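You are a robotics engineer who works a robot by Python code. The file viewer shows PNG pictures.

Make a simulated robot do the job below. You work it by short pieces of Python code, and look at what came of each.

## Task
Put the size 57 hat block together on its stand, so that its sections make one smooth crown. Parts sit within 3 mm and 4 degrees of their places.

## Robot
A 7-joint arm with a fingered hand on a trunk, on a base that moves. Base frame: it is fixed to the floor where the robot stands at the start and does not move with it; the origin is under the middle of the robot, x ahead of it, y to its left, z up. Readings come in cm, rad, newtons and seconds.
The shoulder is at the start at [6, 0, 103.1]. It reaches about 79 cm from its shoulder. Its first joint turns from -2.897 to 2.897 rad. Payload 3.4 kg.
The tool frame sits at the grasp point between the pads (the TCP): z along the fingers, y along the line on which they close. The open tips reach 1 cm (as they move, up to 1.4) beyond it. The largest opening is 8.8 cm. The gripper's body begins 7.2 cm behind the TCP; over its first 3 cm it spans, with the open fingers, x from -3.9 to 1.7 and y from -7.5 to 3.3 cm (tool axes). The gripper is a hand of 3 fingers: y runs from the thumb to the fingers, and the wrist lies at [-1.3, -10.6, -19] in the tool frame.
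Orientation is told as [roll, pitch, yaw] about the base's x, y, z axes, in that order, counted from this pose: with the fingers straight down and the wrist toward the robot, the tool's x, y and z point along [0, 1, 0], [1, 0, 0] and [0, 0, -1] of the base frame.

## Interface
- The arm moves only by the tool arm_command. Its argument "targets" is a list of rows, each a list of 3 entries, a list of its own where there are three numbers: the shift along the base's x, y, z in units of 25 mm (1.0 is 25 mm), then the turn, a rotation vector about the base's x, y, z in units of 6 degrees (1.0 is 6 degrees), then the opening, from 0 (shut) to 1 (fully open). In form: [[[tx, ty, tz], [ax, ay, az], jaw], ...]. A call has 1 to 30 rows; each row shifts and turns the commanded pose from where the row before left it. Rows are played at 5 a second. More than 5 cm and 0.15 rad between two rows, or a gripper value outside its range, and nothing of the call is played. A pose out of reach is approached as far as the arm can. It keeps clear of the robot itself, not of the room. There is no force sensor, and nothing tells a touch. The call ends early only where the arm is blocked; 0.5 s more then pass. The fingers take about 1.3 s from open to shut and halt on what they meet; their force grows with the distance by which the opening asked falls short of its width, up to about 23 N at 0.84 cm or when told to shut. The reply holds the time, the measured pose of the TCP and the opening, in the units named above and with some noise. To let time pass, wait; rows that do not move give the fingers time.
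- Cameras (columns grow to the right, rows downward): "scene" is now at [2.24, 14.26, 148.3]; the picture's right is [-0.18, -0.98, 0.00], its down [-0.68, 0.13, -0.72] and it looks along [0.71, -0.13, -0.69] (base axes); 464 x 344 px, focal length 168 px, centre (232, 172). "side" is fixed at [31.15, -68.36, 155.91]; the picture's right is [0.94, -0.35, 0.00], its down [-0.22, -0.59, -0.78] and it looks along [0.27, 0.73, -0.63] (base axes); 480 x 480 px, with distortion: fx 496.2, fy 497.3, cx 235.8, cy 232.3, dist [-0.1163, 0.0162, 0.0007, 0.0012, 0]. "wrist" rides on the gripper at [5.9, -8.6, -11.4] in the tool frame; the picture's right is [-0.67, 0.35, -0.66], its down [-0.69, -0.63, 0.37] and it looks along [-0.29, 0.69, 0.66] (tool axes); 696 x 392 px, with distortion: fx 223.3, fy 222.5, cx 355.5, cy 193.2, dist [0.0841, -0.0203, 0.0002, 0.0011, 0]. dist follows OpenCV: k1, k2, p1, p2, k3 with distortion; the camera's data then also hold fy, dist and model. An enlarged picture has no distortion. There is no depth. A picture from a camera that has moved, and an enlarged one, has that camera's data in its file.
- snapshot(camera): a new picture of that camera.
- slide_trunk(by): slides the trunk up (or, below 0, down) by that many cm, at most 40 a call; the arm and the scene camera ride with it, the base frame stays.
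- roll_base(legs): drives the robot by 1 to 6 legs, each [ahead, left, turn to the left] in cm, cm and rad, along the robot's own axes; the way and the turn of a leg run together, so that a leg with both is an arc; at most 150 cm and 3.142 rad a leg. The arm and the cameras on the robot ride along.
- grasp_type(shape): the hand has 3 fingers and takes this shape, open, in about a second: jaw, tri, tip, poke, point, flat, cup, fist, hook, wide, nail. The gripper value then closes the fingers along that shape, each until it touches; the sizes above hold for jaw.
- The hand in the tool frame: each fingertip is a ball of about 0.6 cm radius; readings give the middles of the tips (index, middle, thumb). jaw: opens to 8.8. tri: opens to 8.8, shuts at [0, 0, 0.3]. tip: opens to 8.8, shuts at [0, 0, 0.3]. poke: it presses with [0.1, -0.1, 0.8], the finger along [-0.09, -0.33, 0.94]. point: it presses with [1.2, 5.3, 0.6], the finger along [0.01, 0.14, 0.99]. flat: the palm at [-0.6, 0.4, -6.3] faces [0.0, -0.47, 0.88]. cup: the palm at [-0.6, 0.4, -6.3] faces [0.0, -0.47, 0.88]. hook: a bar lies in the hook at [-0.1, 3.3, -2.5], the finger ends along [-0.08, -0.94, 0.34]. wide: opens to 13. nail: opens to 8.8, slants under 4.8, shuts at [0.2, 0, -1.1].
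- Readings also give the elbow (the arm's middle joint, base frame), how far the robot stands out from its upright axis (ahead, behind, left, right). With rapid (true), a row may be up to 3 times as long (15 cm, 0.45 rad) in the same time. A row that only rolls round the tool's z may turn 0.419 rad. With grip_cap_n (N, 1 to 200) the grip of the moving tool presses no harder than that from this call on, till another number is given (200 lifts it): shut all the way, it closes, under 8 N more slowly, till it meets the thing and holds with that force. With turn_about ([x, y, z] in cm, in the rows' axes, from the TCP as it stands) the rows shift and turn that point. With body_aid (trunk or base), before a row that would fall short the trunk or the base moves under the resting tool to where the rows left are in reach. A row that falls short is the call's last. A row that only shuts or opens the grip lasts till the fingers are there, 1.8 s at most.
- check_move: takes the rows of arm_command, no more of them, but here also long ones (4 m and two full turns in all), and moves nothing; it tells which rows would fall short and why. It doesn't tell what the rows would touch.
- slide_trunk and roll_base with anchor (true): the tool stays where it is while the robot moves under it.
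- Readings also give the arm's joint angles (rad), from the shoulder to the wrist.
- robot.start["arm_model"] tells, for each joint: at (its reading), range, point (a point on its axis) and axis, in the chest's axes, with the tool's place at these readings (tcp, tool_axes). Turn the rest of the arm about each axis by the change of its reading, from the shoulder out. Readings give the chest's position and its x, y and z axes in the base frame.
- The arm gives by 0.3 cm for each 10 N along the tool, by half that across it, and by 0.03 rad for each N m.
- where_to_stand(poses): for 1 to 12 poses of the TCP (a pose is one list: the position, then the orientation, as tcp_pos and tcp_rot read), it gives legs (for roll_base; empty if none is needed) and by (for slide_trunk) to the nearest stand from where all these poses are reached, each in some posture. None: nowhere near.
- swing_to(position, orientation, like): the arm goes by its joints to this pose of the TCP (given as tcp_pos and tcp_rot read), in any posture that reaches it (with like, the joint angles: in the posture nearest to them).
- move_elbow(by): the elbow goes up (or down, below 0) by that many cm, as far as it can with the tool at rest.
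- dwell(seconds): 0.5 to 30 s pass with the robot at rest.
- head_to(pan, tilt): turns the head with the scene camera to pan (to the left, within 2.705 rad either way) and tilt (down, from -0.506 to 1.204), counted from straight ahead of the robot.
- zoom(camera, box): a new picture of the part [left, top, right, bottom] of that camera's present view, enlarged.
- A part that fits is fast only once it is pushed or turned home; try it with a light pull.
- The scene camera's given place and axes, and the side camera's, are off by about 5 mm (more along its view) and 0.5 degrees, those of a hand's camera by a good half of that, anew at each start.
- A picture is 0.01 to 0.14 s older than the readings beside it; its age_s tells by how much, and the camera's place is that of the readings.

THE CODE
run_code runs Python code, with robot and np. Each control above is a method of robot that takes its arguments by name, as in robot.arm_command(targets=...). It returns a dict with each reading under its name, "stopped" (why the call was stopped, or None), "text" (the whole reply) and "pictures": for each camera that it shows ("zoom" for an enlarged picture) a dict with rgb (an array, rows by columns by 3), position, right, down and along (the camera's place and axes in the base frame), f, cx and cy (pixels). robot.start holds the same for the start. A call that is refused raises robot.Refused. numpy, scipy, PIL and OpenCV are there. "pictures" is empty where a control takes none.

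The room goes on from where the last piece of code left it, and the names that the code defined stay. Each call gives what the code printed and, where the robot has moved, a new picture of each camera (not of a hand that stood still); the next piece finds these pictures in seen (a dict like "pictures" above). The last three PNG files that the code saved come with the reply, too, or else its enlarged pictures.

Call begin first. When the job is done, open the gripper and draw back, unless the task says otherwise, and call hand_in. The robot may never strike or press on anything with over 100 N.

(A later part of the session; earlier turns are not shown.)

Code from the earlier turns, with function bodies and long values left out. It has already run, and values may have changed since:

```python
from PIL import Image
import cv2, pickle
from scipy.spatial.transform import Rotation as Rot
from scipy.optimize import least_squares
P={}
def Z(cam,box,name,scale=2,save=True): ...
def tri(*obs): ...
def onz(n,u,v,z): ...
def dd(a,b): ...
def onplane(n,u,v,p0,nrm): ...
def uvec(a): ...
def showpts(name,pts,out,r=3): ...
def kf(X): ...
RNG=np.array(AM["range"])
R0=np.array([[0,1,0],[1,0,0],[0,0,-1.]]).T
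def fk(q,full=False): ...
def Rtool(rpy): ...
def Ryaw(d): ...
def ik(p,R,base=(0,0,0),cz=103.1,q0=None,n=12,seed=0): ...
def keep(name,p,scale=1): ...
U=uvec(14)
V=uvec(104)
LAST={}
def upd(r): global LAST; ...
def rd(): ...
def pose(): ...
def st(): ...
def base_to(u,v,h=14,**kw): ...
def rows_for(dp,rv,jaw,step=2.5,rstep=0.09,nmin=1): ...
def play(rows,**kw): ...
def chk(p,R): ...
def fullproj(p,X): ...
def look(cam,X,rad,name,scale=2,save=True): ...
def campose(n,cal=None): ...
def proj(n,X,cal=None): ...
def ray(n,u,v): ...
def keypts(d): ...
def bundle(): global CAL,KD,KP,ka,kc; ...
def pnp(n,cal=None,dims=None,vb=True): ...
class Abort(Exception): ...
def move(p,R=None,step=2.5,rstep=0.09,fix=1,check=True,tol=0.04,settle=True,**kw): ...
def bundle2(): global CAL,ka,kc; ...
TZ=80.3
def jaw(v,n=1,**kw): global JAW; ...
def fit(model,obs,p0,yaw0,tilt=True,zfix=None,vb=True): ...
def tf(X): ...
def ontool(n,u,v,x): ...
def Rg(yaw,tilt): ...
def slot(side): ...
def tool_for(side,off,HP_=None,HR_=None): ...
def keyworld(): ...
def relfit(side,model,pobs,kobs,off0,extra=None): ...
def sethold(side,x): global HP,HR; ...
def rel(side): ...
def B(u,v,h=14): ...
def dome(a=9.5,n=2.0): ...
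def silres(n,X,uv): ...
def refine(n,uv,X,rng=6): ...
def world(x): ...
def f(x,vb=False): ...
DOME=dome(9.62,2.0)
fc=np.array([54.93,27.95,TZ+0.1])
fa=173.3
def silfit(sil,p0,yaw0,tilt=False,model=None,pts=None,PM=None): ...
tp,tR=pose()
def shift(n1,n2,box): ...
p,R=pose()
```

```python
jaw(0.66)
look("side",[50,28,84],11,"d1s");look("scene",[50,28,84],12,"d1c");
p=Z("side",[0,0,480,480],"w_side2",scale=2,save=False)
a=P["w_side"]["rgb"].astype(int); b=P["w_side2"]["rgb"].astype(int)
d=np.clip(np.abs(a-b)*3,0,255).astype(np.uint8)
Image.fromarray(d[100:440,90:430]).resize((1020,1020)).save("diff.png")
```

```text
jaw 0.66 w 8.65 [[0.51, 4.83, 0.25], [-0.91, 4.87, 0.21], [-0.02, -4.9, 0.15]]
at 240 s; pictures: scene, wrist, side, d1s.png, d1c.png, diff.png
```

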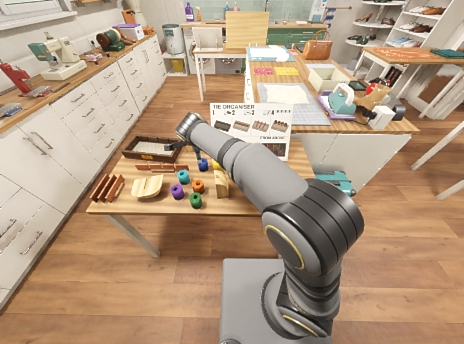

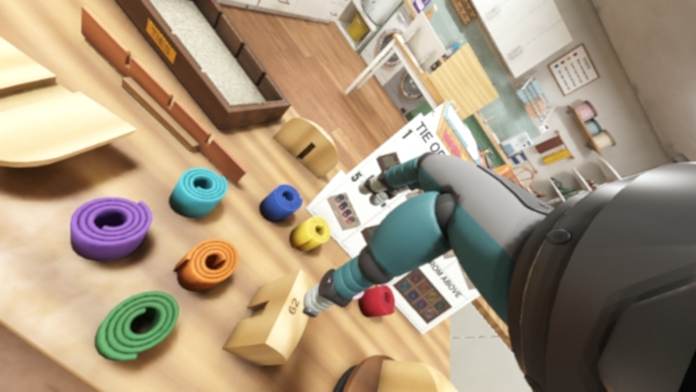

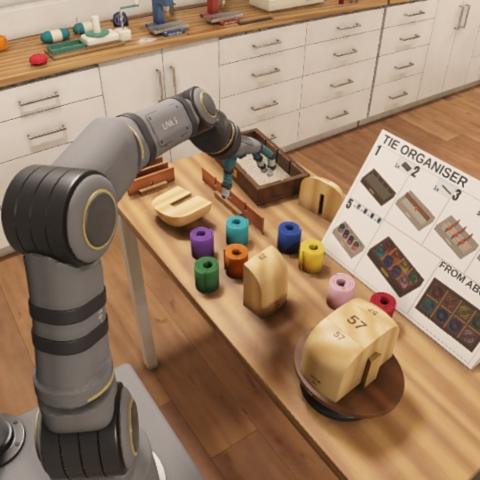

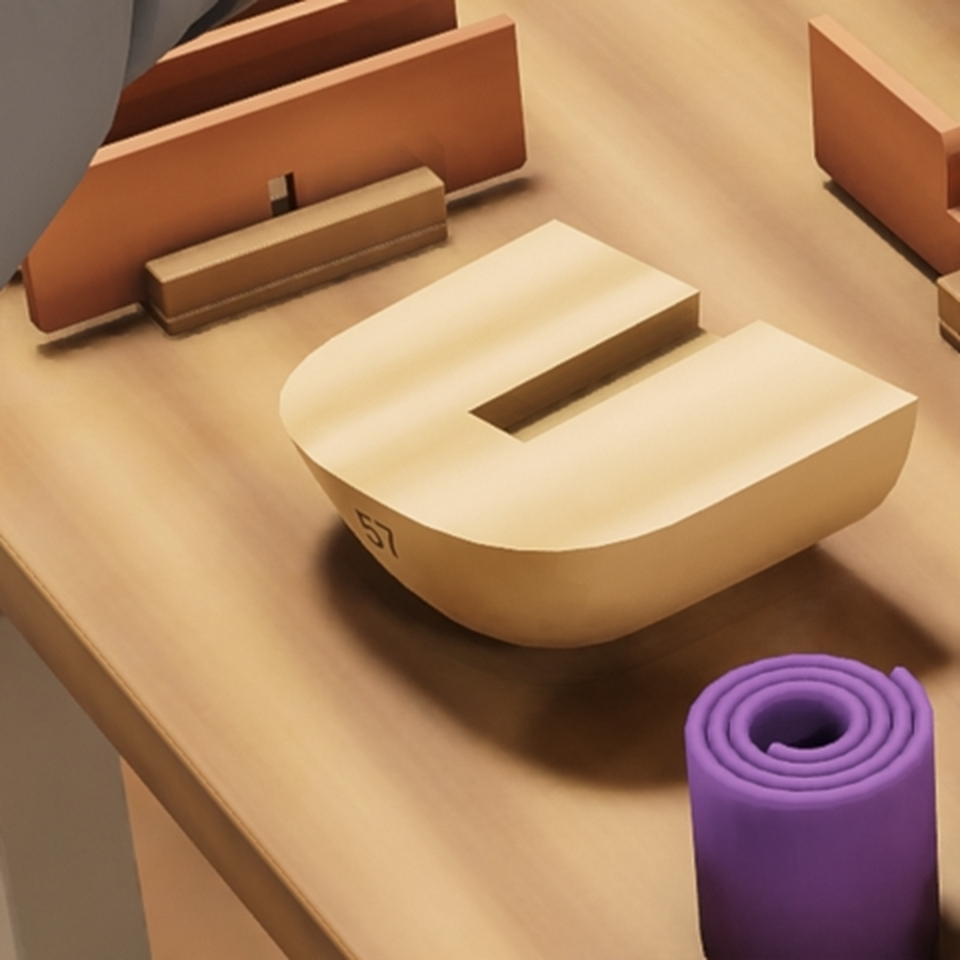

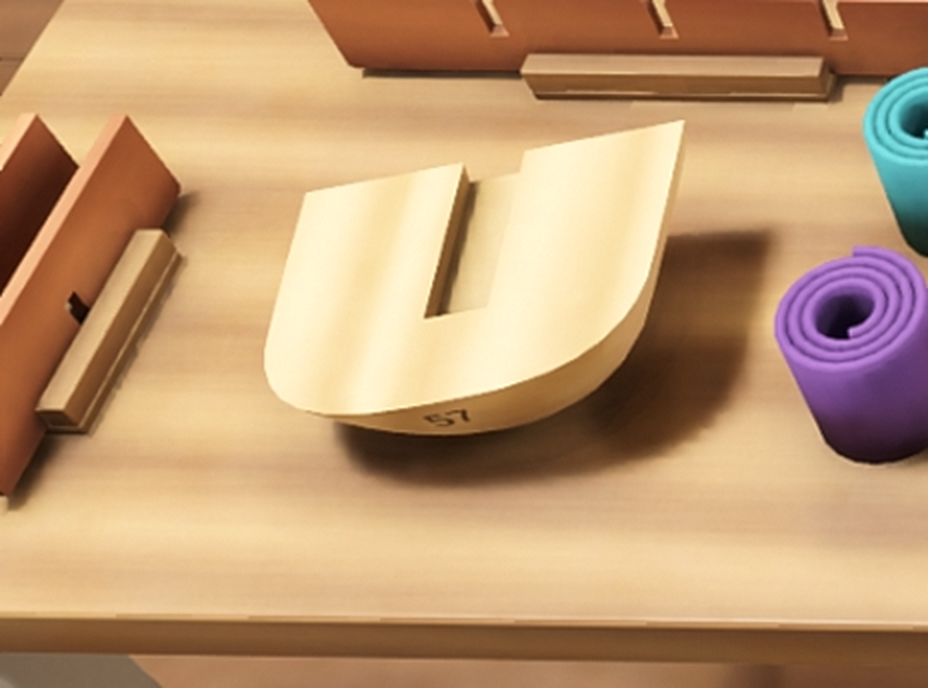

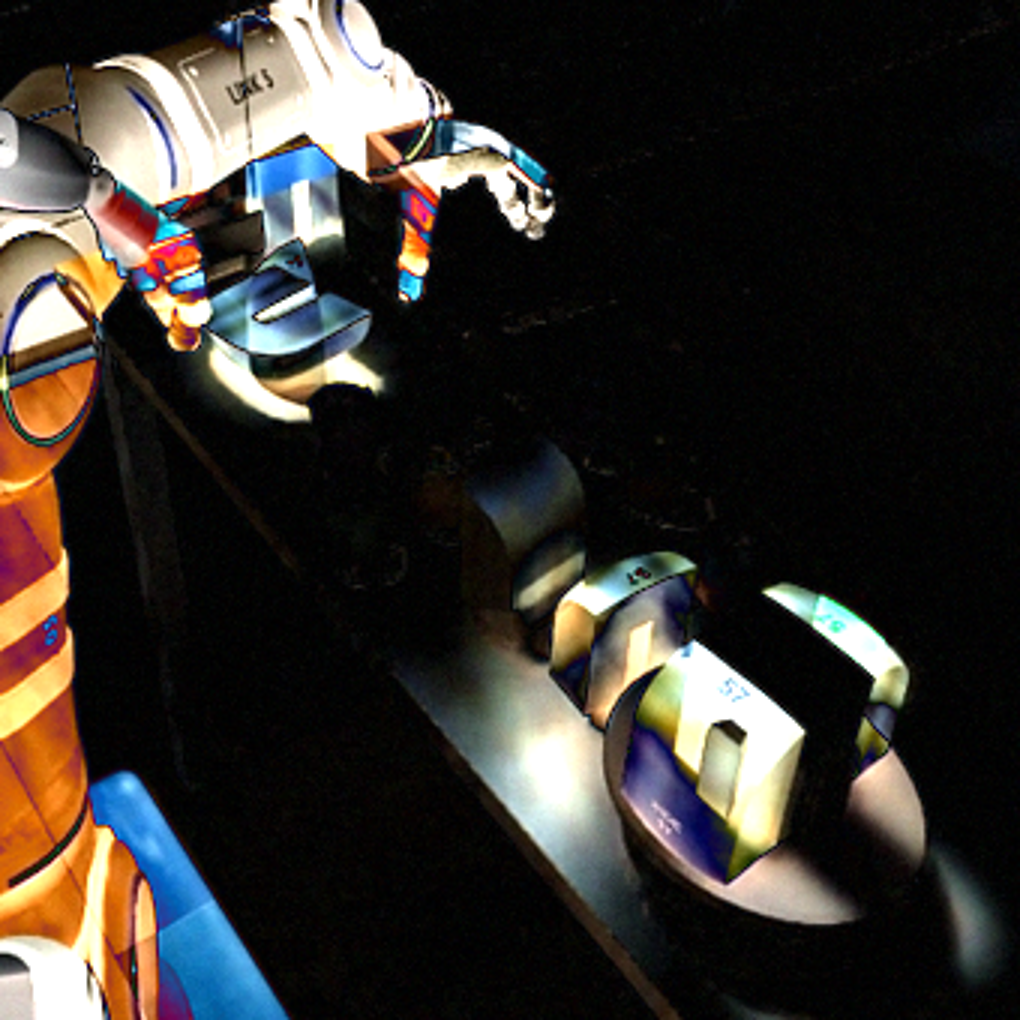

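```python
base_to(8,10); st()
move([52,8,104],Rg(-10,0),fix=0); st()
tp,tR=pose()
r=upd(robot.grasp_type(shape="tip")); JAW=1.0; print(r["gripper_width"],r["fingertips"])
jaw(0.65); jaw(0.38,grip_cap_n=20)
look("side",tp+[0,0,3.5],7,"tip1");look("wrist",tp+[0,0,1.5],5.5,"tip1w");
r=upd(robot.grasp_type(shape="tri")); JAW=1.0; print(r["gripper_width"],r["fingertips"])
jaw(0.65); jaw(0.38)
look("side",tp+[0,0,3.5],7,"tri1");
```

```text
base u,v,h 8.322125256289294 10.354261500398367 14.610423775835992
tcp [45.2, 50.98, 106.18] rot deg [-0.06 -5.96 20.23] w 8.65 q [-1.089, 0.195, -0.442, 1.63, -0.459, 0.738, 0.833] elbow [14.59, 21.34, 128.1] base [5.57, 12.06, 0.255] cz 102.84
err [0.03 0.04 0.02] [ 0.03 -0.18 -0.15]
tcp [51.97, 7.96, 103.98] rot deg [-0.06  0.17 -9.85] w 8.65 q [-0.82, -0.335, -1.072, 2.016, -0.565, 0.695, 0.433] elbow [10.65, 5.95, 127.81] base [5.57, 12.05, 0.255] cz 102.89
7.73 [[0.0, 4.92, 0.19], [-0.81, -0.26, -3.52], [0.04, -5.02, 0.07]]
jaw 0.65 w 6.01 [[-0.04, 3.48, 0.34], [-0.74, -0.28, -3.9], [-0.03, -3.44, 0.29]]
jaw 0.38 w 3.41 [[-0.01, 2.37, 0.35], [-0.74, -0.28, -3.9], [-0.03, -2.45, 0.21]]
7.96 [[0.71, 4.7, 0.24], [-0.83, 4.42, 0.43], [-0.01, -4.89, 0.22]]
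jaw 0.65 w 5.72 [[0.73, 3.51, 0.3], [-0.81, 3.43, 0.3], [0.04, -3.57, 0.32]]
jaw 0.38 w 3.23 [[0.69, 2.36, 0.24], [-0.72, 2.29, 0.32], [0.04, -2.29, 0.33]]
at 259 s; pictures: scene, wrist, side, tip1.png, tip1w.png, tri1.png
```

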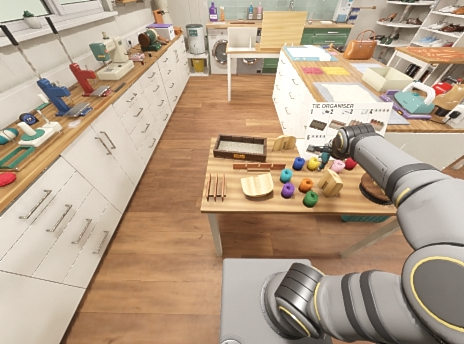

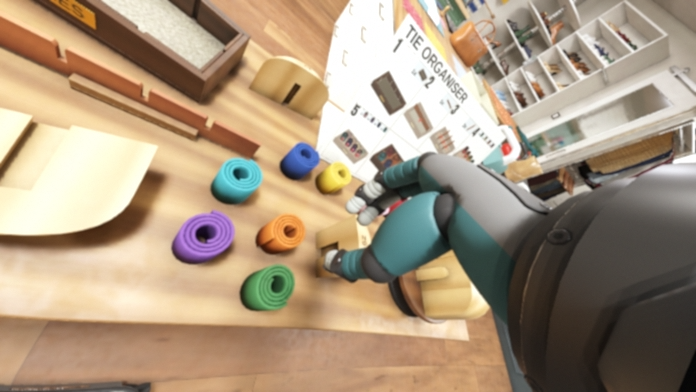

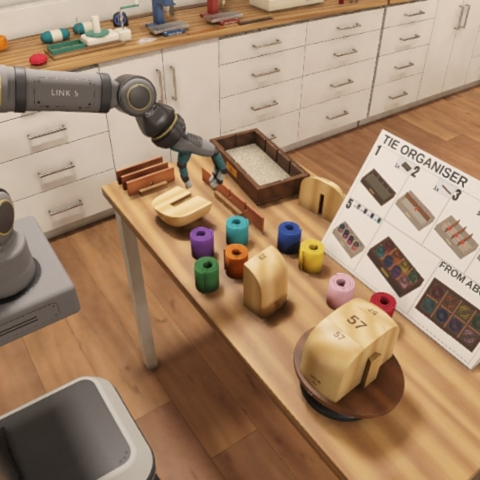

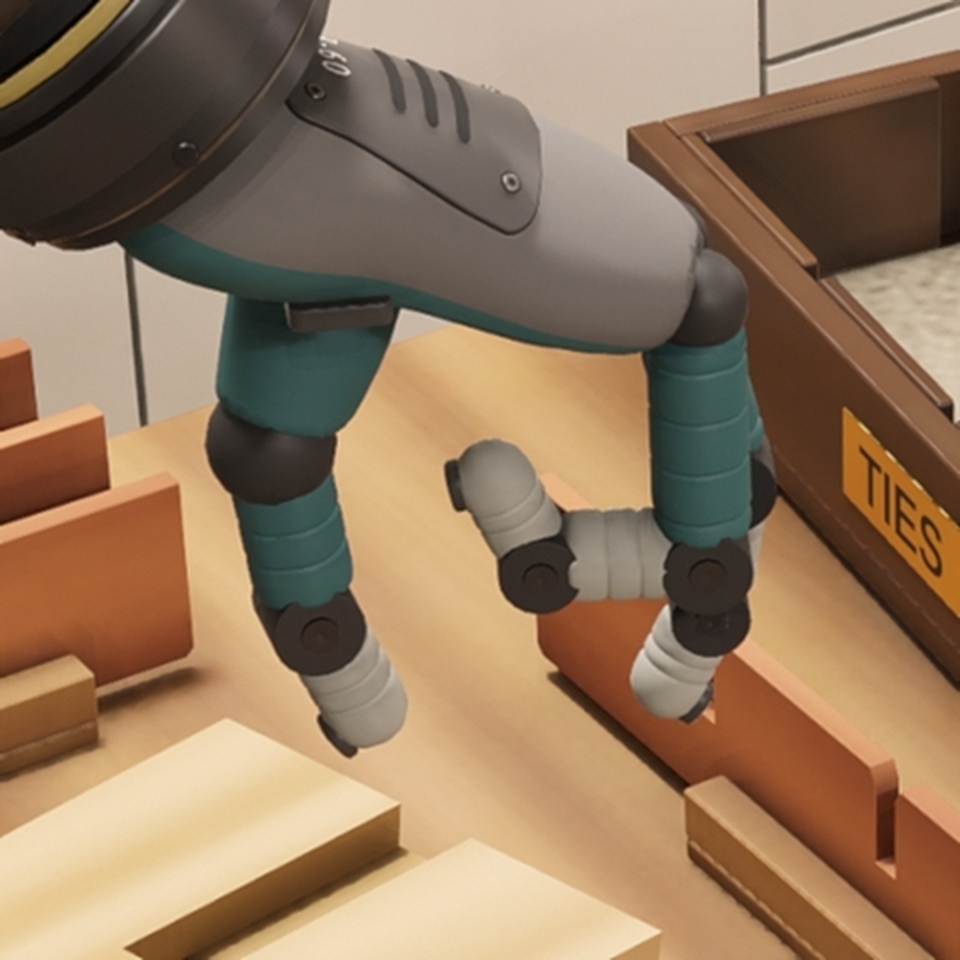

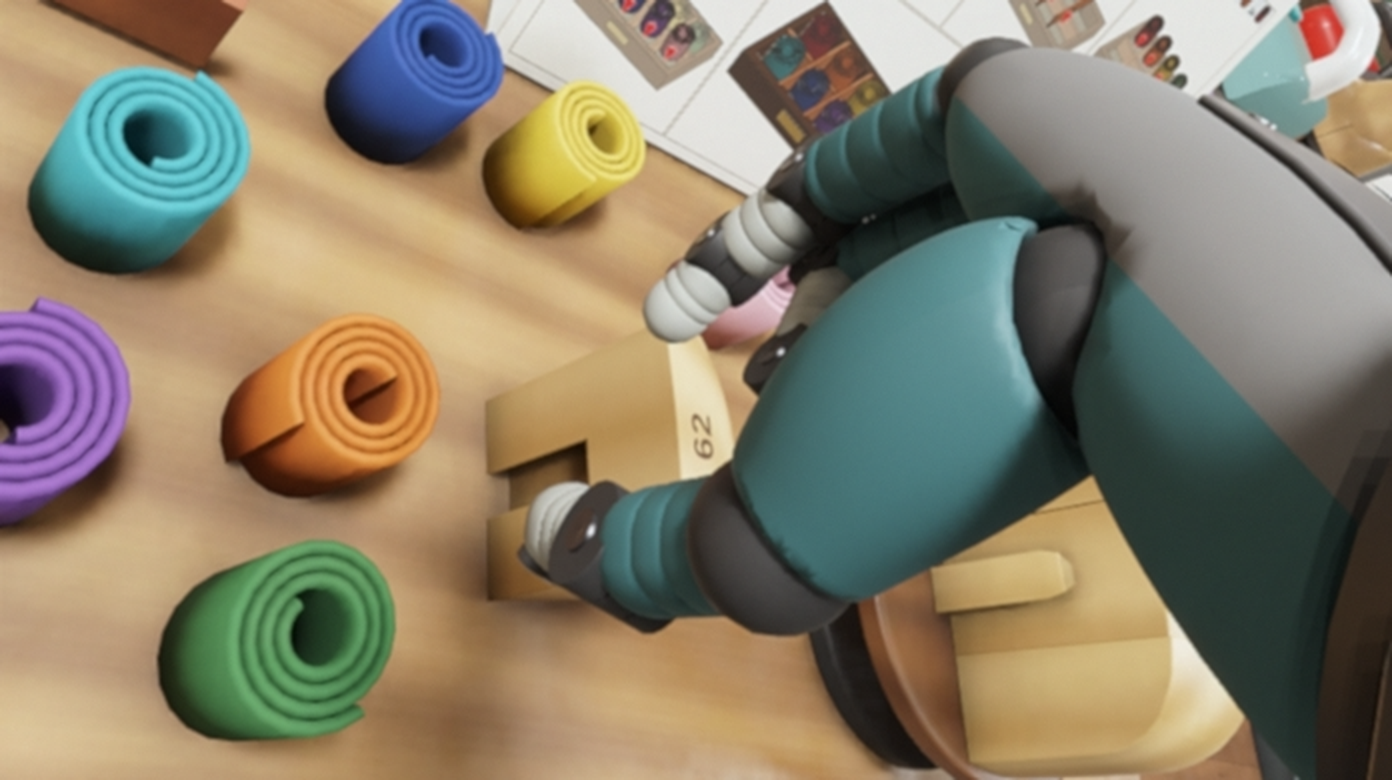

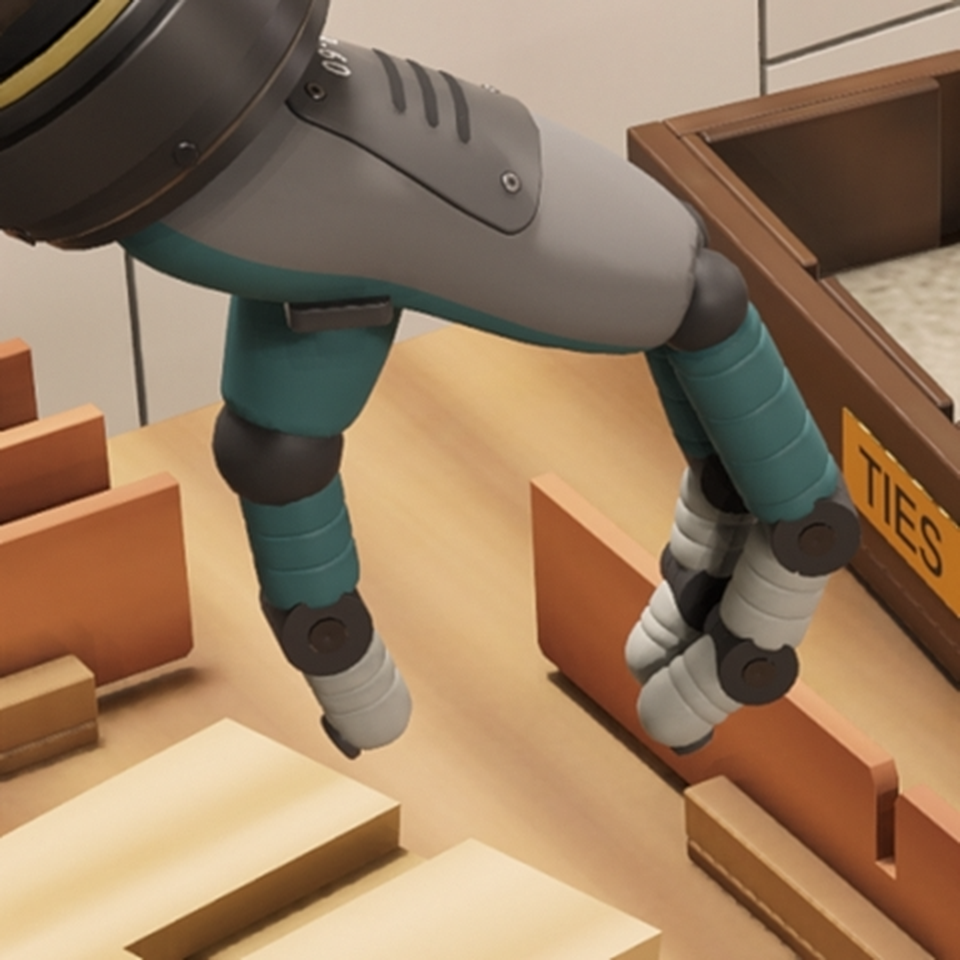

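```python
r=upd(robot.grasp_type(shape="tip")); JAW=1.0; jaw(0.62)
FM={"I+":(0,7,0),"I-":(0,-7,0),"G+":(0,1.15,0),"G-":(0,-1.15,0),"Gt+":(0,1.15,6.7),"Gt-":(0,-1.15,6.7)}
def fit6(model,obs,p0,R0_,vb=True,shiftsd=None):
    names=list(obs)
    def T(x): return x[:3],R0_@Rot.from_rotvec(x[3:6]).as_matrix()
    def f(x):
        p,R=T(x); res=[]
        for i,n in enumerate(names):
            o=obs[n]; nu=x[6+3*i:9+3*i]
            X=np.array([model[k] for k in o],float)@R.T+p+nu; dist=np.linalg.norm(X-P[n]["position"],axis=1)[:,None]
            res+=[((proj(n,X)-np.array(list(o.values())))*dist/P[n]["f"]/P[n]["scale"]).ravel()/0.03,nu/(0.1 if P[n]["cam"]=="wrist" else 0.5)]
        return np.concatenate(res)
    r=least_squares(f,np.r_[p0,0,0,0,np.zeros(3*len(names))]); p,R=T(r.x)
    if vb: print("fit6",p,"X",R[:,0],"Z",R[:,2],"Zyaw %.1f"%np.degrees(np.arctan2(R[1,2],R[0,2])),"chi %.2f"%np.sqrt((r.fun**2).mean()),r.x[6:])
    return p,R
Zl=uvec(200); Xl=np.array([0,0,-1.]); RL=np.stack([Xl,np.cross(Zl,Xl),Zl],1)
od={"d1s":{"I+":(918,398),"I-":(554,220),"G+":(760,321),"G-":(699,292),"Gt+":(525,442),"Gt-":(468,412)},"d1c":{"I+":(684,120),"I-":(305,193),"G+":(525,152),"G-":(464,164),"Gt+":(489,306),"Gt-":(425,319)}}
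lp,lR=fit6(FM,od,np.array([56,31,86]),RL)
mid=lp+lR@[0,0,8.45]; print(mid,mid@U,mid@V)
ya=np.degrees(np.arctan2(-lR[1,2],-lR[0,2]))
move(mid+[0,0,16],Rg(ya,0),fix=0)
move(mid+[0,0,7]+3*uvec(ya),Rg(ya,-6),fix=0); st()
look("wrist",lp+lR@[0,0,5],8.5,"l1");
```

```text
jaw 0.62 w 5.57 [[0.0, 3.29, 0.44], [-0.81, -0.27, -4.0], [-0.05, -3.43, 0.2]]
fit6 [56.47 29.63 86.68] X [ 0.09 -0.13 -0.99] Z [-0.93 -0.38 -0.03] Zyaw -157.9 chi 0.68 [ 0.12 -0.12  0.02 -0.12  0.12 -0.02]
[48.64 26.45 86.4 ] 53.59493248983326 13.900595167976386
err [ 0.06 -0.16  0.18] [0.04 0.2  0.08]
err [-0.23  0.11 -0.06] [ 0.03 -0.22  0.02]
tcp [51.65, 27.47, 93.46] rot deg [ 0.06 -5.79 22.06] w 5.57 q [-1.876, -0.136, -1.827, 2.239, -0.305, 0.129, 0.154] elbow [16.56, 11.51, 128.4] base [5.57, 12.04, 0.255] cz 102.78
at 267 s; pictures: scene, wrist, side, l1.png
```

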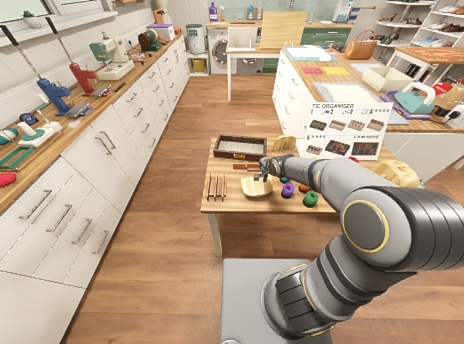

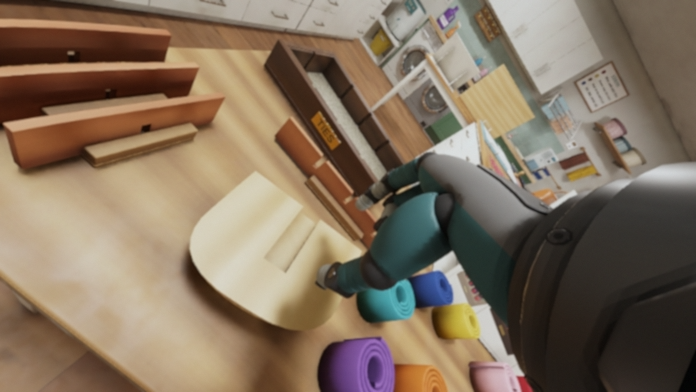

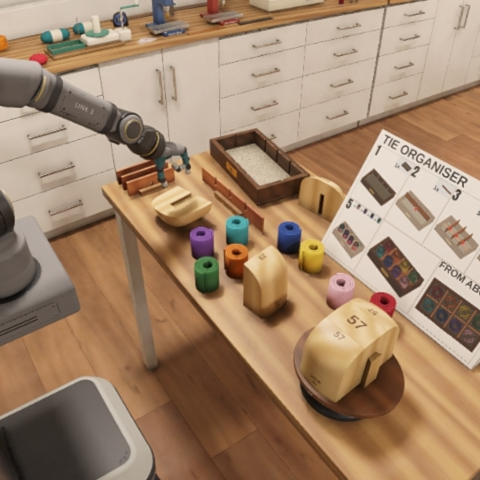

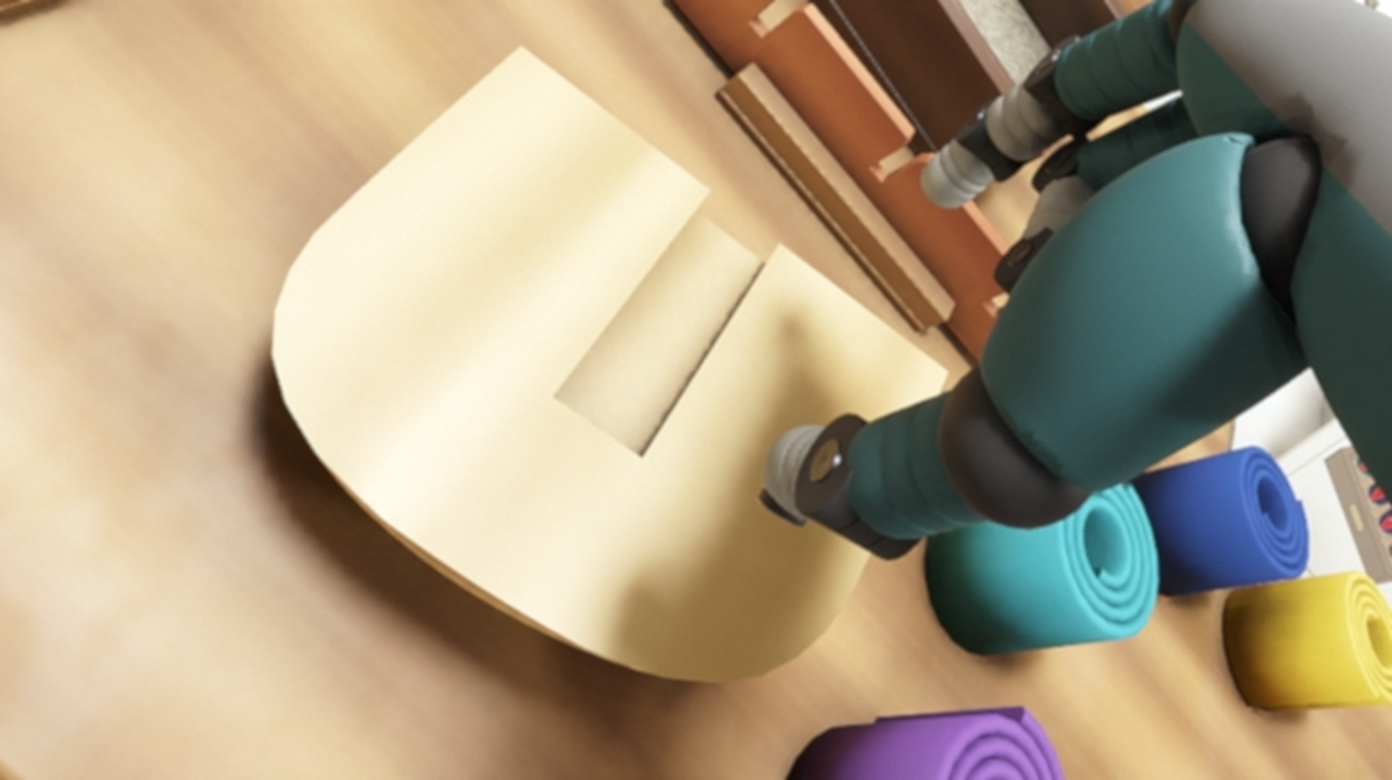

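```python
od["l1"]={"I+":(948,373),"I-":(521,45),"G+":(779,244),"G-":(710,190),"Gt+":(642,457),"Gt-":(555,397)}
lp,lR=fit6(FM,od,lp,lR)
lp1,lR1=fit6(FM,{"l1":od["l1"]},lp,lR)
for uv in [(380,170),(315,231),(289,270),(276,305),(272,352),(285,400),(315,452),(380,522),(470,587),(560,638),(640,670),(700,682),(745,679),(790,660),(830,624),(865,556)]:
    X=onplane("l1",*uv,lp1,lR1[:,0]); print((lR1.T@(X-lp1))[1:],end=" ")
print()
# groove floor depth
for uv in [(705,219),(764,262)]:
    X=onplane("l1",*uv,lp1,lR1[:,2]); print(lR1.T@(X-lp1))
# tool pose in the piece frame: z into the piece (X), y from top to groove (-Z)
Rpt=np.stack([np.cross([0,0,-1.],[1.,0,0]),[0,0,-1.],[1.,0,0]],1)@Rot.from_euler("x",-6,degrees=True).as_matrix()
ppt=np.array([0.5,0,8.45])
def upright(pos,a): return np.array(pos,float),Rot.from_euler("z",a,degrees=True).as_matrix()
for a in [284,270,255]:
  for b in [(8,10),(8,25),(8,40)]:
    up,uR=upright(58*U+16*V+[0,0,TZ],a)
    flat=Rot.from_euler("z",a,degrees=True).as_matrix()@Rot.from_euler("y",90,degrees=True).as_matrix()
    o1=ik(58*U+11*V+[0,0,87],flat@Rpt,B(*b),n=3); o2=ik(up+uR@ppt,uR@Rpt,B(*b),n=4)
    print(a,b,[(round(m,2),q) for m,q,e in o1[:1]],[(round(m,2),q,e) for m,q,e in o2[:1]])
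```

```text
fit6 [56.31 30.6  86.14] X [ 0.09 -0.12 -0.99] Z [-0.93 -0.37 -0.04] Zyaw -158.1 chi 1.11 [ 0.35 -0.82  0.37  0.09 -0.79  0.44 -0.02  0.06 -0.03]
fit6 [56.22 30.64 86.16] X [ 0.06 -0.14 -0.99] Z [-0.93 -0.36 -0.01] Zyaw -158.9 chi 0.87 [0. 0. 0.]
[-6.79  4.89] [-6.67  6.7 ] [-6.42  7.57] [-6.09  8.21] [-5.51  8.9 ] [-4.76  9.42] [-3.78  9.84] [-2.17 10.19] [-0.25 10.29] [ 1.59 10.21] [3.19 9.96] [4.35 9.59] [5.17 9.12] [5.9  8.37] [6.44 7.34] [6.64 5.66] 
[ 1.07 -0.75  0.  ]
[1.01 1.22 0.  ]
284 (8, 10) [(0.91, array([ 0.94,  1.04,  1.06,  1.49, -0.13,  1.1 , -1.65]))] [(0.66, array([-0.87,  1.06, -0.67,  1.21, -0.18,  1.34, -1.11]), array([23.22, 16.95, 10.4 ]))]
284 (8, 25) [(0.55, array([ 1.  ,  1.15,  0.93,  1.09, -0.13,  1.45, -1.89]))] [(0.95, array([-0.53,  0.83, -0.48,  1.53, -0.53,  1.06, -1.09]), array([25.2 ,  9.43, 15.34]))]
284 (8, 40) [] [(1.02, array([-0.19,  0.81, -0.45,  1.55, -0.68,  0.85, -1.22]), array([27.05,  2.44, 15.64]))]
270 (8, 10) [(0.9, array([ 1.04,  0.97,  1.08,  1.66, -0.09,  0.87, -1.5 ]))] [(0.41, array([-0.71,  1.19, -0.63,  0.92, -0.1 ,  1.6 , -1.01]), array([26.43, 14.96,  7.14]))]
270 (8, 25) [(0.78, array([ 1.13,  1.09,  0.98,  1.29, -0.1 ,  1.22, -1.73]))] [(0.75, array([-0.57,  1.03, -0.68,  1.28, -0.2 ,  1.26, -1.15]), array([27.19, 10.96, 11.12]))]
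270 (8, 40) [] [(0.93, array([-0.18,  0.98, -0.52,  1.28, -0.45,  1.08, -1.24]), array([29.27,  2.37, 12.11]))]
255 (8, 10) [(0.73, array([ 1.12,  0.87,  1.09,  1.83, -0.02,  0.62, -1.35]))] [(0.07, array([-0.49,  1.39, -0.52,  0.45, -0.08,  1.93, -0.85]), array([29.98, 10.71,  1.78]))]
255 (8, 25) [(1.04, array([ 1.23,  0.98,  0.96,  1.5 ,  0.  ,  0.97, -1.6 ]))] [(0.47, array([-0.41,  1.17, -0.65,  0.97, -0.11,  1.54, -1.05]), array([29.84,  8.13,  7.67]))]
255 (8, 40) [(0.51, array([ 1.04,  1.27,  0.74,  0.66,  0.03,  1.49, -1.78]))] [(0.63, array([-0.1 ,  1.19, -0.61,  0.92, -0.22,  1.38, -1.22]), array([31.33,  0.61,  7.19]))]
at 267 s; pictures: none, as the robot has not moved
```

```python
lp,lR=lp1,lR1
Rgp=lR@Rpt; print(np.degrees(Rot.from_matrix(Rgp@R0.T).as_euler("xyz")))
move(lp+lR@[-2.5,0,8.45],Rgp,step=1.0,rstep=0.04); st()
look("wrist",lp+lR@[0,0,6],7.5,"l2");
```

```text
[-8.91 -6.52 21.98]
  fix [0.1  0.07 0.02] [-0.14  0.26  0.15]
err [-0.05 -0.09 -0.13] [-0.14  0.26  0.15]
tcp [48.22, 28.05, 88.68] rot deg [-8.88 -6.82 21.83] w 5.57 q [-1.953, -0.365, -1.721, 2.419, -1.93, 0.475, 1.677] elbow [20.0, 7.66, 126.95] base [5.57, 12.05, 0.255] cz 102.88
at 271 s; pictures: scene, wrist, side, l2.png
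```

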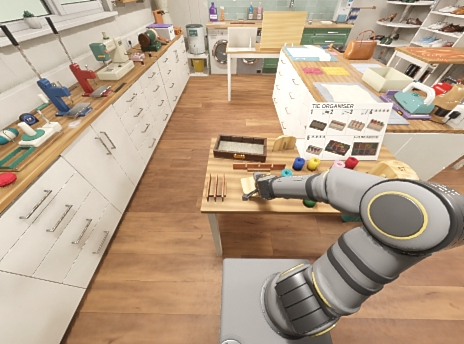

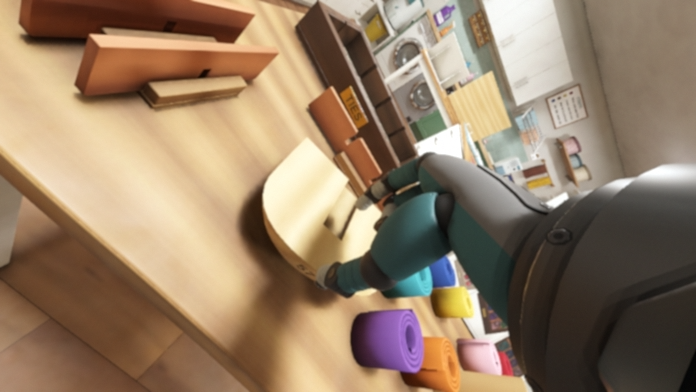

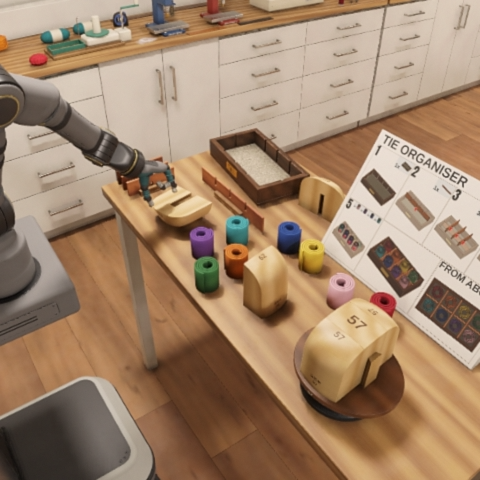

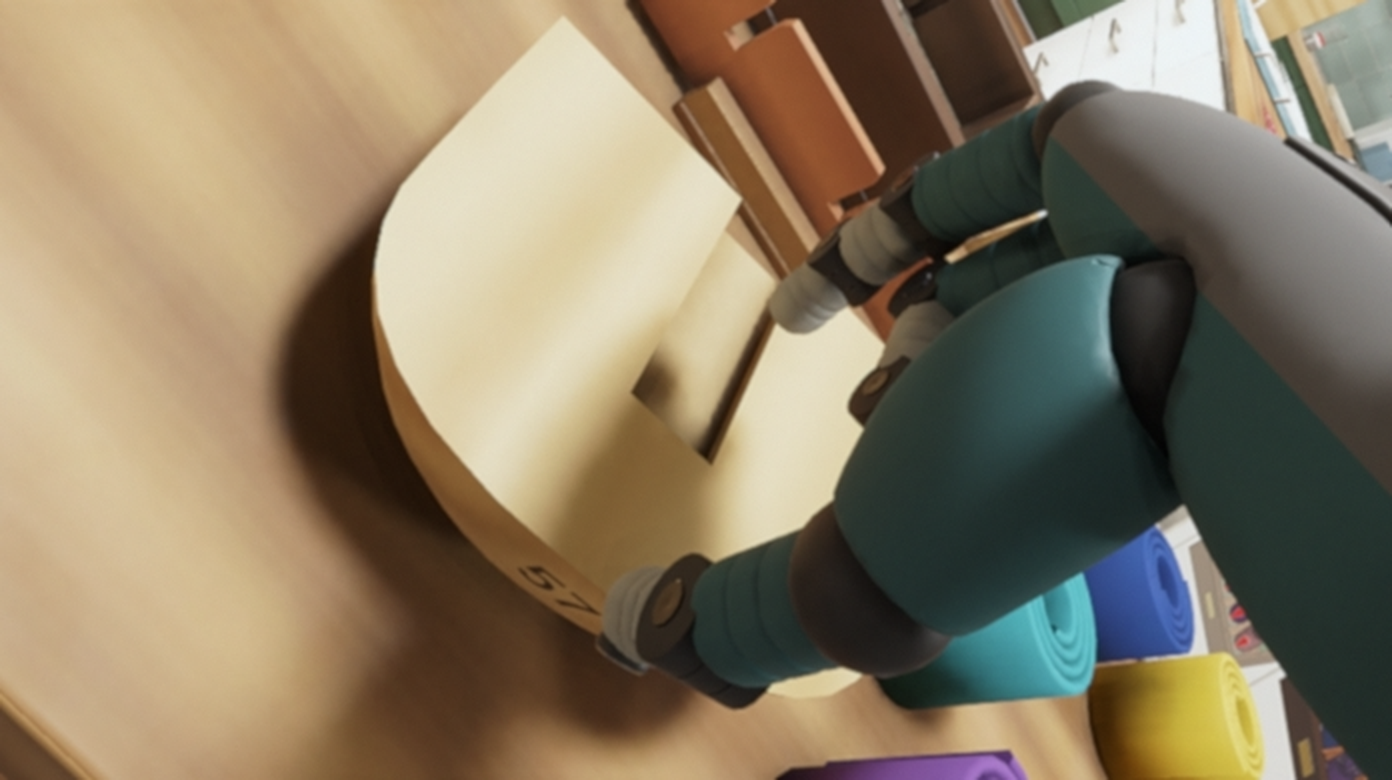

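```python
def Rflat(a,pitch=90): return Rot.from_euler("z",a,degrees=True).as_matrix()@Rot.from_euler("y",pitch,degrees=True).as_matrix()
COM=np.array([2.3,0,4.6]); CC=58*U+15*V
def lowest(R): return (DOME@R.T)[:,2].min()
def piece_at(a,pitch,clear,C=None):
    C=CC if C is None else C
    R=Rflat(a,pitch); c=R@COM; p=np.array([C[0]-c[0],C[1]-c[1],TZ+clear-lowest(R)]); return p,R
def follow(poses,base,cz,q0):
    q=np.array(q0,float); out=[]; Rb=Rot.from_euler("z",base[2]).as_matrix(); mid=RNG.mean(1); half=(RNG[:,1]-RNG[:,0])/2
    for p,R in poses:
        pl=Rb.T@(np.array(p)-np.array([base[0],base[1],cz])); Rl=Rb.T@R; qp=q.copy()
        def f(q):
            a,b=fk(q); return np.r_[a-pl,20*Rot.from_matrix(b@Rl.T).as_rotvec(),0.05*(q-qp),0.02*(q-mid)/half]
        r=least_squares(f,np.clip(q,RNG[:,0]+1e-3,RNG[:,1]-1e-3),bounds=(RNG[:,0],RNG[:,1]),max_nfev=60); q=r.x; out.append(np.r_[q,np.linalg.norm(r.fun[:6])])
    return np.array(out)
path=[(lp+lR@ppt,lR@Rpt)]
for a,pt in [(220,90),(240,90),(260,90),(284,90),(284,75),(284,60),(284,45),(284,30),(284,15),(284,0)]:
    p,R=piece_at(a,pt,1.0); path.append((p+R@ppt,R@Rpt))
for b,cz in [((3,15),97),((3,18),92),((8,15),92)]:
    print(b,cz); print(follow(path,B(*b),cz,[0,0.6,0,1.8,0,0.4,0]))
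```

```text
(3, 15) 97
[[-0.18  0.14 -0.19  2.2  -0.13  0.03 -0.05  0.  ]
 [ 1.21  0.48  1.12  2.02  0.15  0.3  -0.86  0.  ]
 [ 1.19  0.72  1.13  1.8   0.05  0.6  -1.15  0.  ]
 [ 1.06  0.9   1.09  1.5  -0.04  0.96 -1.38  0.  ]
 [ 0.79  1.11  1.03  1.02 -0.13  1.43 -1.65  0.  ]
 [ 0.69  0.95  0.95  1.07 -0.24  1.4  -1.53  0.  ]
 [ 0.54  0.84  0.85  1.09 -0.38  1.4  -1.41  0.  ]
 [ 0.36  0.79  0.74  1.08 -0.54  1.45 -1.28  0.  ]
 [ 0.16  0.8   0.62  1.06 -0.71  1.52 -1.16  0.  ]
 [-0.03  0.87  0.49  1.01 -0.88  1.6  -1.07  0.  ]
 [-0.2   0.99  0.36  0.93 -1.02  1.7  -1.    0.  ]]
(3, 18) 92
[[ 0.1   0.03  0.    2.14  0.2   0.2  -0.46  0.  ]
 [ 0.39  0.18  0.08  1.92  0.87  0.64 -1.38  0.  ]
 [ 0.48  0.36  0.11  1.69  0.83  0.96 -1.63  0.  ]
 [ 0.5   0.57  0.14  1.37  0.71  1.26 -1.78  0.  ]
 [ 0.44  0.91  0.16  0.82  0.58  1.68 -1.91  0.  ]
 [ 0.31  0.78  0.1   0.87  0.41  1.61 -1.82  0.  ]
 [ 0.16  0.71  0.03  0.91  0.21  1.56 -1.71  0.  ]
 [-0.01  0.68 -0.04  0.93 -0.01  1.53 -1.6   0.  ]
 [-0.18  0.7  -0.12  0.95 -0.22  1.52 -1.47  0.  ]
 [-0.33  0.76 -0.19  0.96 -0.42  1.54 -1.35  0.  ]
 [-0.46  0.87 -0.27  0.96 -0.58  1.57 -1.24  0.  ]]
(8, 15) 92
[[ 0.02 -0.16  0.02  2.34 -0.12  0.19 -0.07  0.  ]
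 [ 0.13 -0.02 -0.14  2.16  0.92  0.6  -1.41  0.  ]
 [ 0.22  0.15 -0.15  1.96  0.93  0.93 -1.71  0.  ]
 [ 0.28  0.35 -0.12  1.69  0.86  1.23 -1.9   0.  ]
 [ 0.31  0.61 -0.06  1.31  0.72  1.55 -2.07  0.  ]
 [ 0.17  0.5  -0.09  1.32  0.52  1.47 -1.91  0.  ]
 [ 0.02  0.44 -0.11  1.32  0.28  1.42 -1.74  0.  ]
 [-0.15  0.44 -0.14  1.31  0.02  1.4  -1.55  0.  ]
 [-0.31  0.48 -0.17  1.29 -0.22  1.43 -1.38  0.  ]
 [-0.46  0.56 -0.21  1.28 -0.43  1.48 -1.22  0.  ]
 [-0.58  0.69 -0.26  1.26 -0.59  1.54 -1.1   0.  ]]
at 271 s; pictures: none, as the robot has not moved
```

```python
p,R=pose(); move(p+[0,0,12],Rg(22,0),fix=0); st()
r=upd(robot.slide_trunk(by=-12,anchor=True)); st()
base_to(5,15); st()
def rpy(R): return [float(v) for v in Rot.from_matrix(R@R0.T).as_euler("xyz")]
tgt=lp+lR@[-12,0,8.45]
x,y,h=LAST["robot x, y, heading"]; cz=LAST["chest position"][2]
q=follow([(tgt,Rgp)],(x,y,h),cz,[0,0,0,2.1,0,0.5,0])[0]; print(q)
r=upd(robot.swing_to(position=[float(v) for v in tgt],orientation=rpy(Rgp),like=[float(v) for v in q[:7]])); rd(); st()
move(lp+lR@[-3,0,8.45],Rgp,step=1.0,rstep=0.04,fix=0); st()
look("wrist",lp+lR@[0,0,6],7.5,"l2");
```

```text
err [-0.03  0.04 -0.07] [ 0.07 -0.03 -0.17]
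tcp [48.25, 28.01, 100.75] rot deg [-0.06  0.06 22.17] w 5.57 q [-1.55, -0.642, -1.169, 2.147, -1.023, 0.791, 0.712] elbow [17.77, 0.4, 124.31] base [5.57, 12.05, 0.255] cz 102.82
tcp [48.2, 28.0, 100.8] rot deg [-0.06  0.06 22.23] w 5.57 q [-1.604, -0.667, -0.997, 1.808, -0.876, 1.15, 0.55] elbow [18.33, 0.47, 112.69] base [5.57, 12.05, 0.255] cz 90.9
base u,v,h 5.302079973765031 14.941126060367733 14.896902673401405
tcp [43.76, 31.83, 100.82] rot deg [-0.06  0.06 22.23] w 5.57 q [-1.604, -0.667, -0.998, 1.81, -0.876, 1.15, 0.55] elbow [14.04, 4.19, 112.47] base [1.53, 15.78, 0.26] cz 90.95
[-0.01 -0.21  0.03  1.94 -0.1   0.64 -0.07  0.  ]
tcp [47.53, 29.23, 97.93] rot deg [-8.94 -6.42 22.23] w 5.57 q [-0.075, -0.199, -0.028, 1.929, -0.117, 0.644, -0.065] elbow [5.29, 16.63, 117.11] base [1.53, 15.77, 0.26] cz 90.88
err [ 0.03 -0.07  0.  ] [0.02 0.02 0.33]
tcp [48.11, 28.1, 89.04] rot deg [-8.94 -6.53 21.66] w 5.57 q [-0.049, -0.119, -0.044, 2.143, -0.141, 0.349, -0.049] elbow [7.78, 17.19, 117.29] base [1.53, 15.77, 0.26] cz 90.88
at 283 s; pictures: scene, wrist, side, l2.png
```

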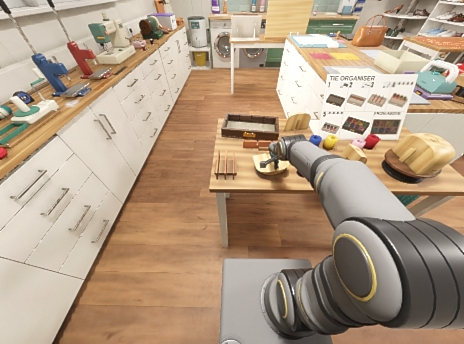

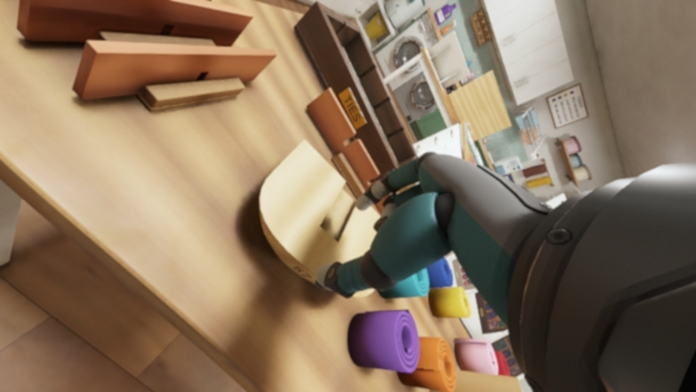

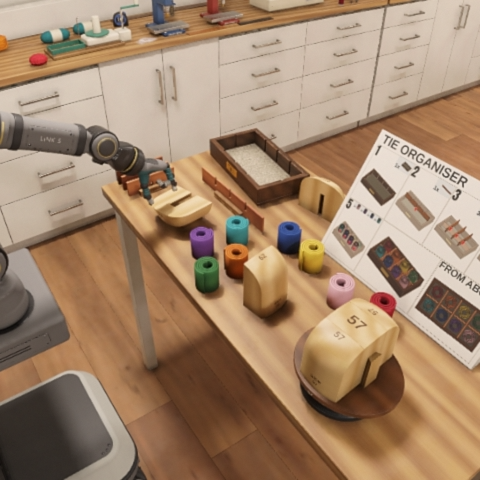

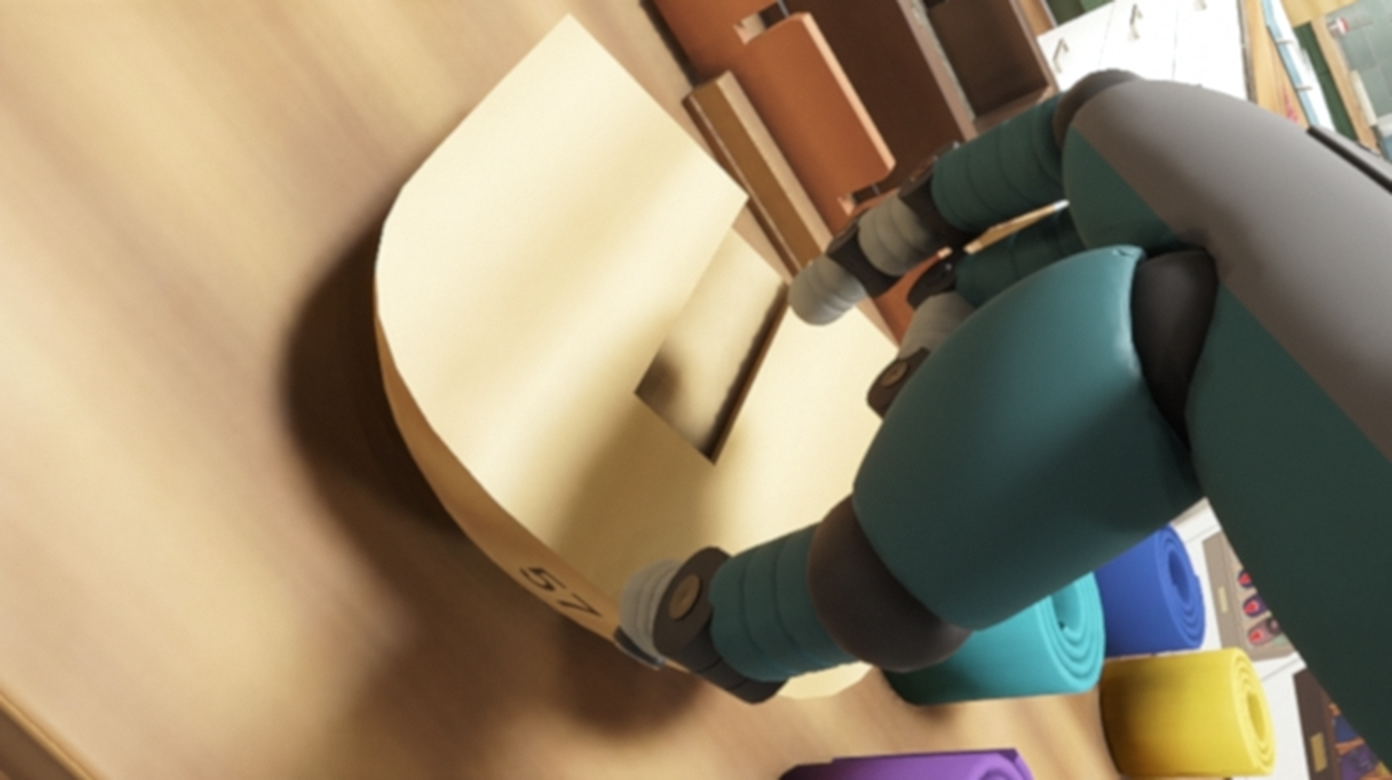

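```python
FM2=dict(FM); FM2["S-"]=(0,-6.72,6.62)
p_,R_=fit6(FM,{"l2":{"I-":(569,14),"G-":(749,198),"Gt+":(715,465),"Gt-":(635,394)}},lp,lR)
def f(t): return (proj("l2",np.array([FM[k] for k in ["I-","G-","Gt+","Gt-"]])@lR.T+t)-np.array([(569,14),(749,198),(715,465),(635,394)])).ravel()
r=least_squares(f,lp); print(r.x,r.fun,lp)
tp,tR=pose(); print("tcp in piece",lR.T@(tp-r.x),R_.T@(tp-p_)); q=P["l2"]; print(q["R"].T@(q["position"]-q["tcp"]))
lp2=r.x
move(lp2+lR@[0.45,0,8.4],Rgp,step=0.4,rstep=0.04,fix=1); st(); print(LAST["fingertips"])
look("wrist",lp+lR@[0,0,6],7.5,"l3");look("side",lp+lR@[0,0,7],7,"l3s");
```

```text
fit6 [56.3  30.55 85.99] X [ 0.09 -0.14 -0.99] Z [-0.93 -0.36 -0.03] Zyaw -158.7 chi 0.88 [0. 0. 0.]
[56.24 30.54 85.95] [-0.12  0.55 -3.23 -0.37  2.96  2.14 -0.22 -2.24] [56.22 30.64 86.16]
tcp in piece [-3.23 -0.15  8.43] [-3.38 -0.16  8.42]
[  5.85  -8.33 -11.26]
  fix [-0.11 -0.08  0.02] [0.02 0.02 0.33]
err [0.01 0.1  0.04] [ 0.15  0.01 -0.23]
tcp [48.42, 27.36, 85.38] rot deg [-9.05 -6.47 22.23] w 5.57 q [-0.049, -0.059, -0.07, 2.208, -0.103, 0.222, -0.106] elbow [9.0, 17.69, 117.08] base [1.53, 15.77, 0.26] cz 90.88
[[0.0, 3.29, 0.44], [-0.81, -0.27, -4.0], [-0.05, -3.43, 0.2]]
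at 287 s; pictures: scene, wrist, side, l3.png, l3s.png
```

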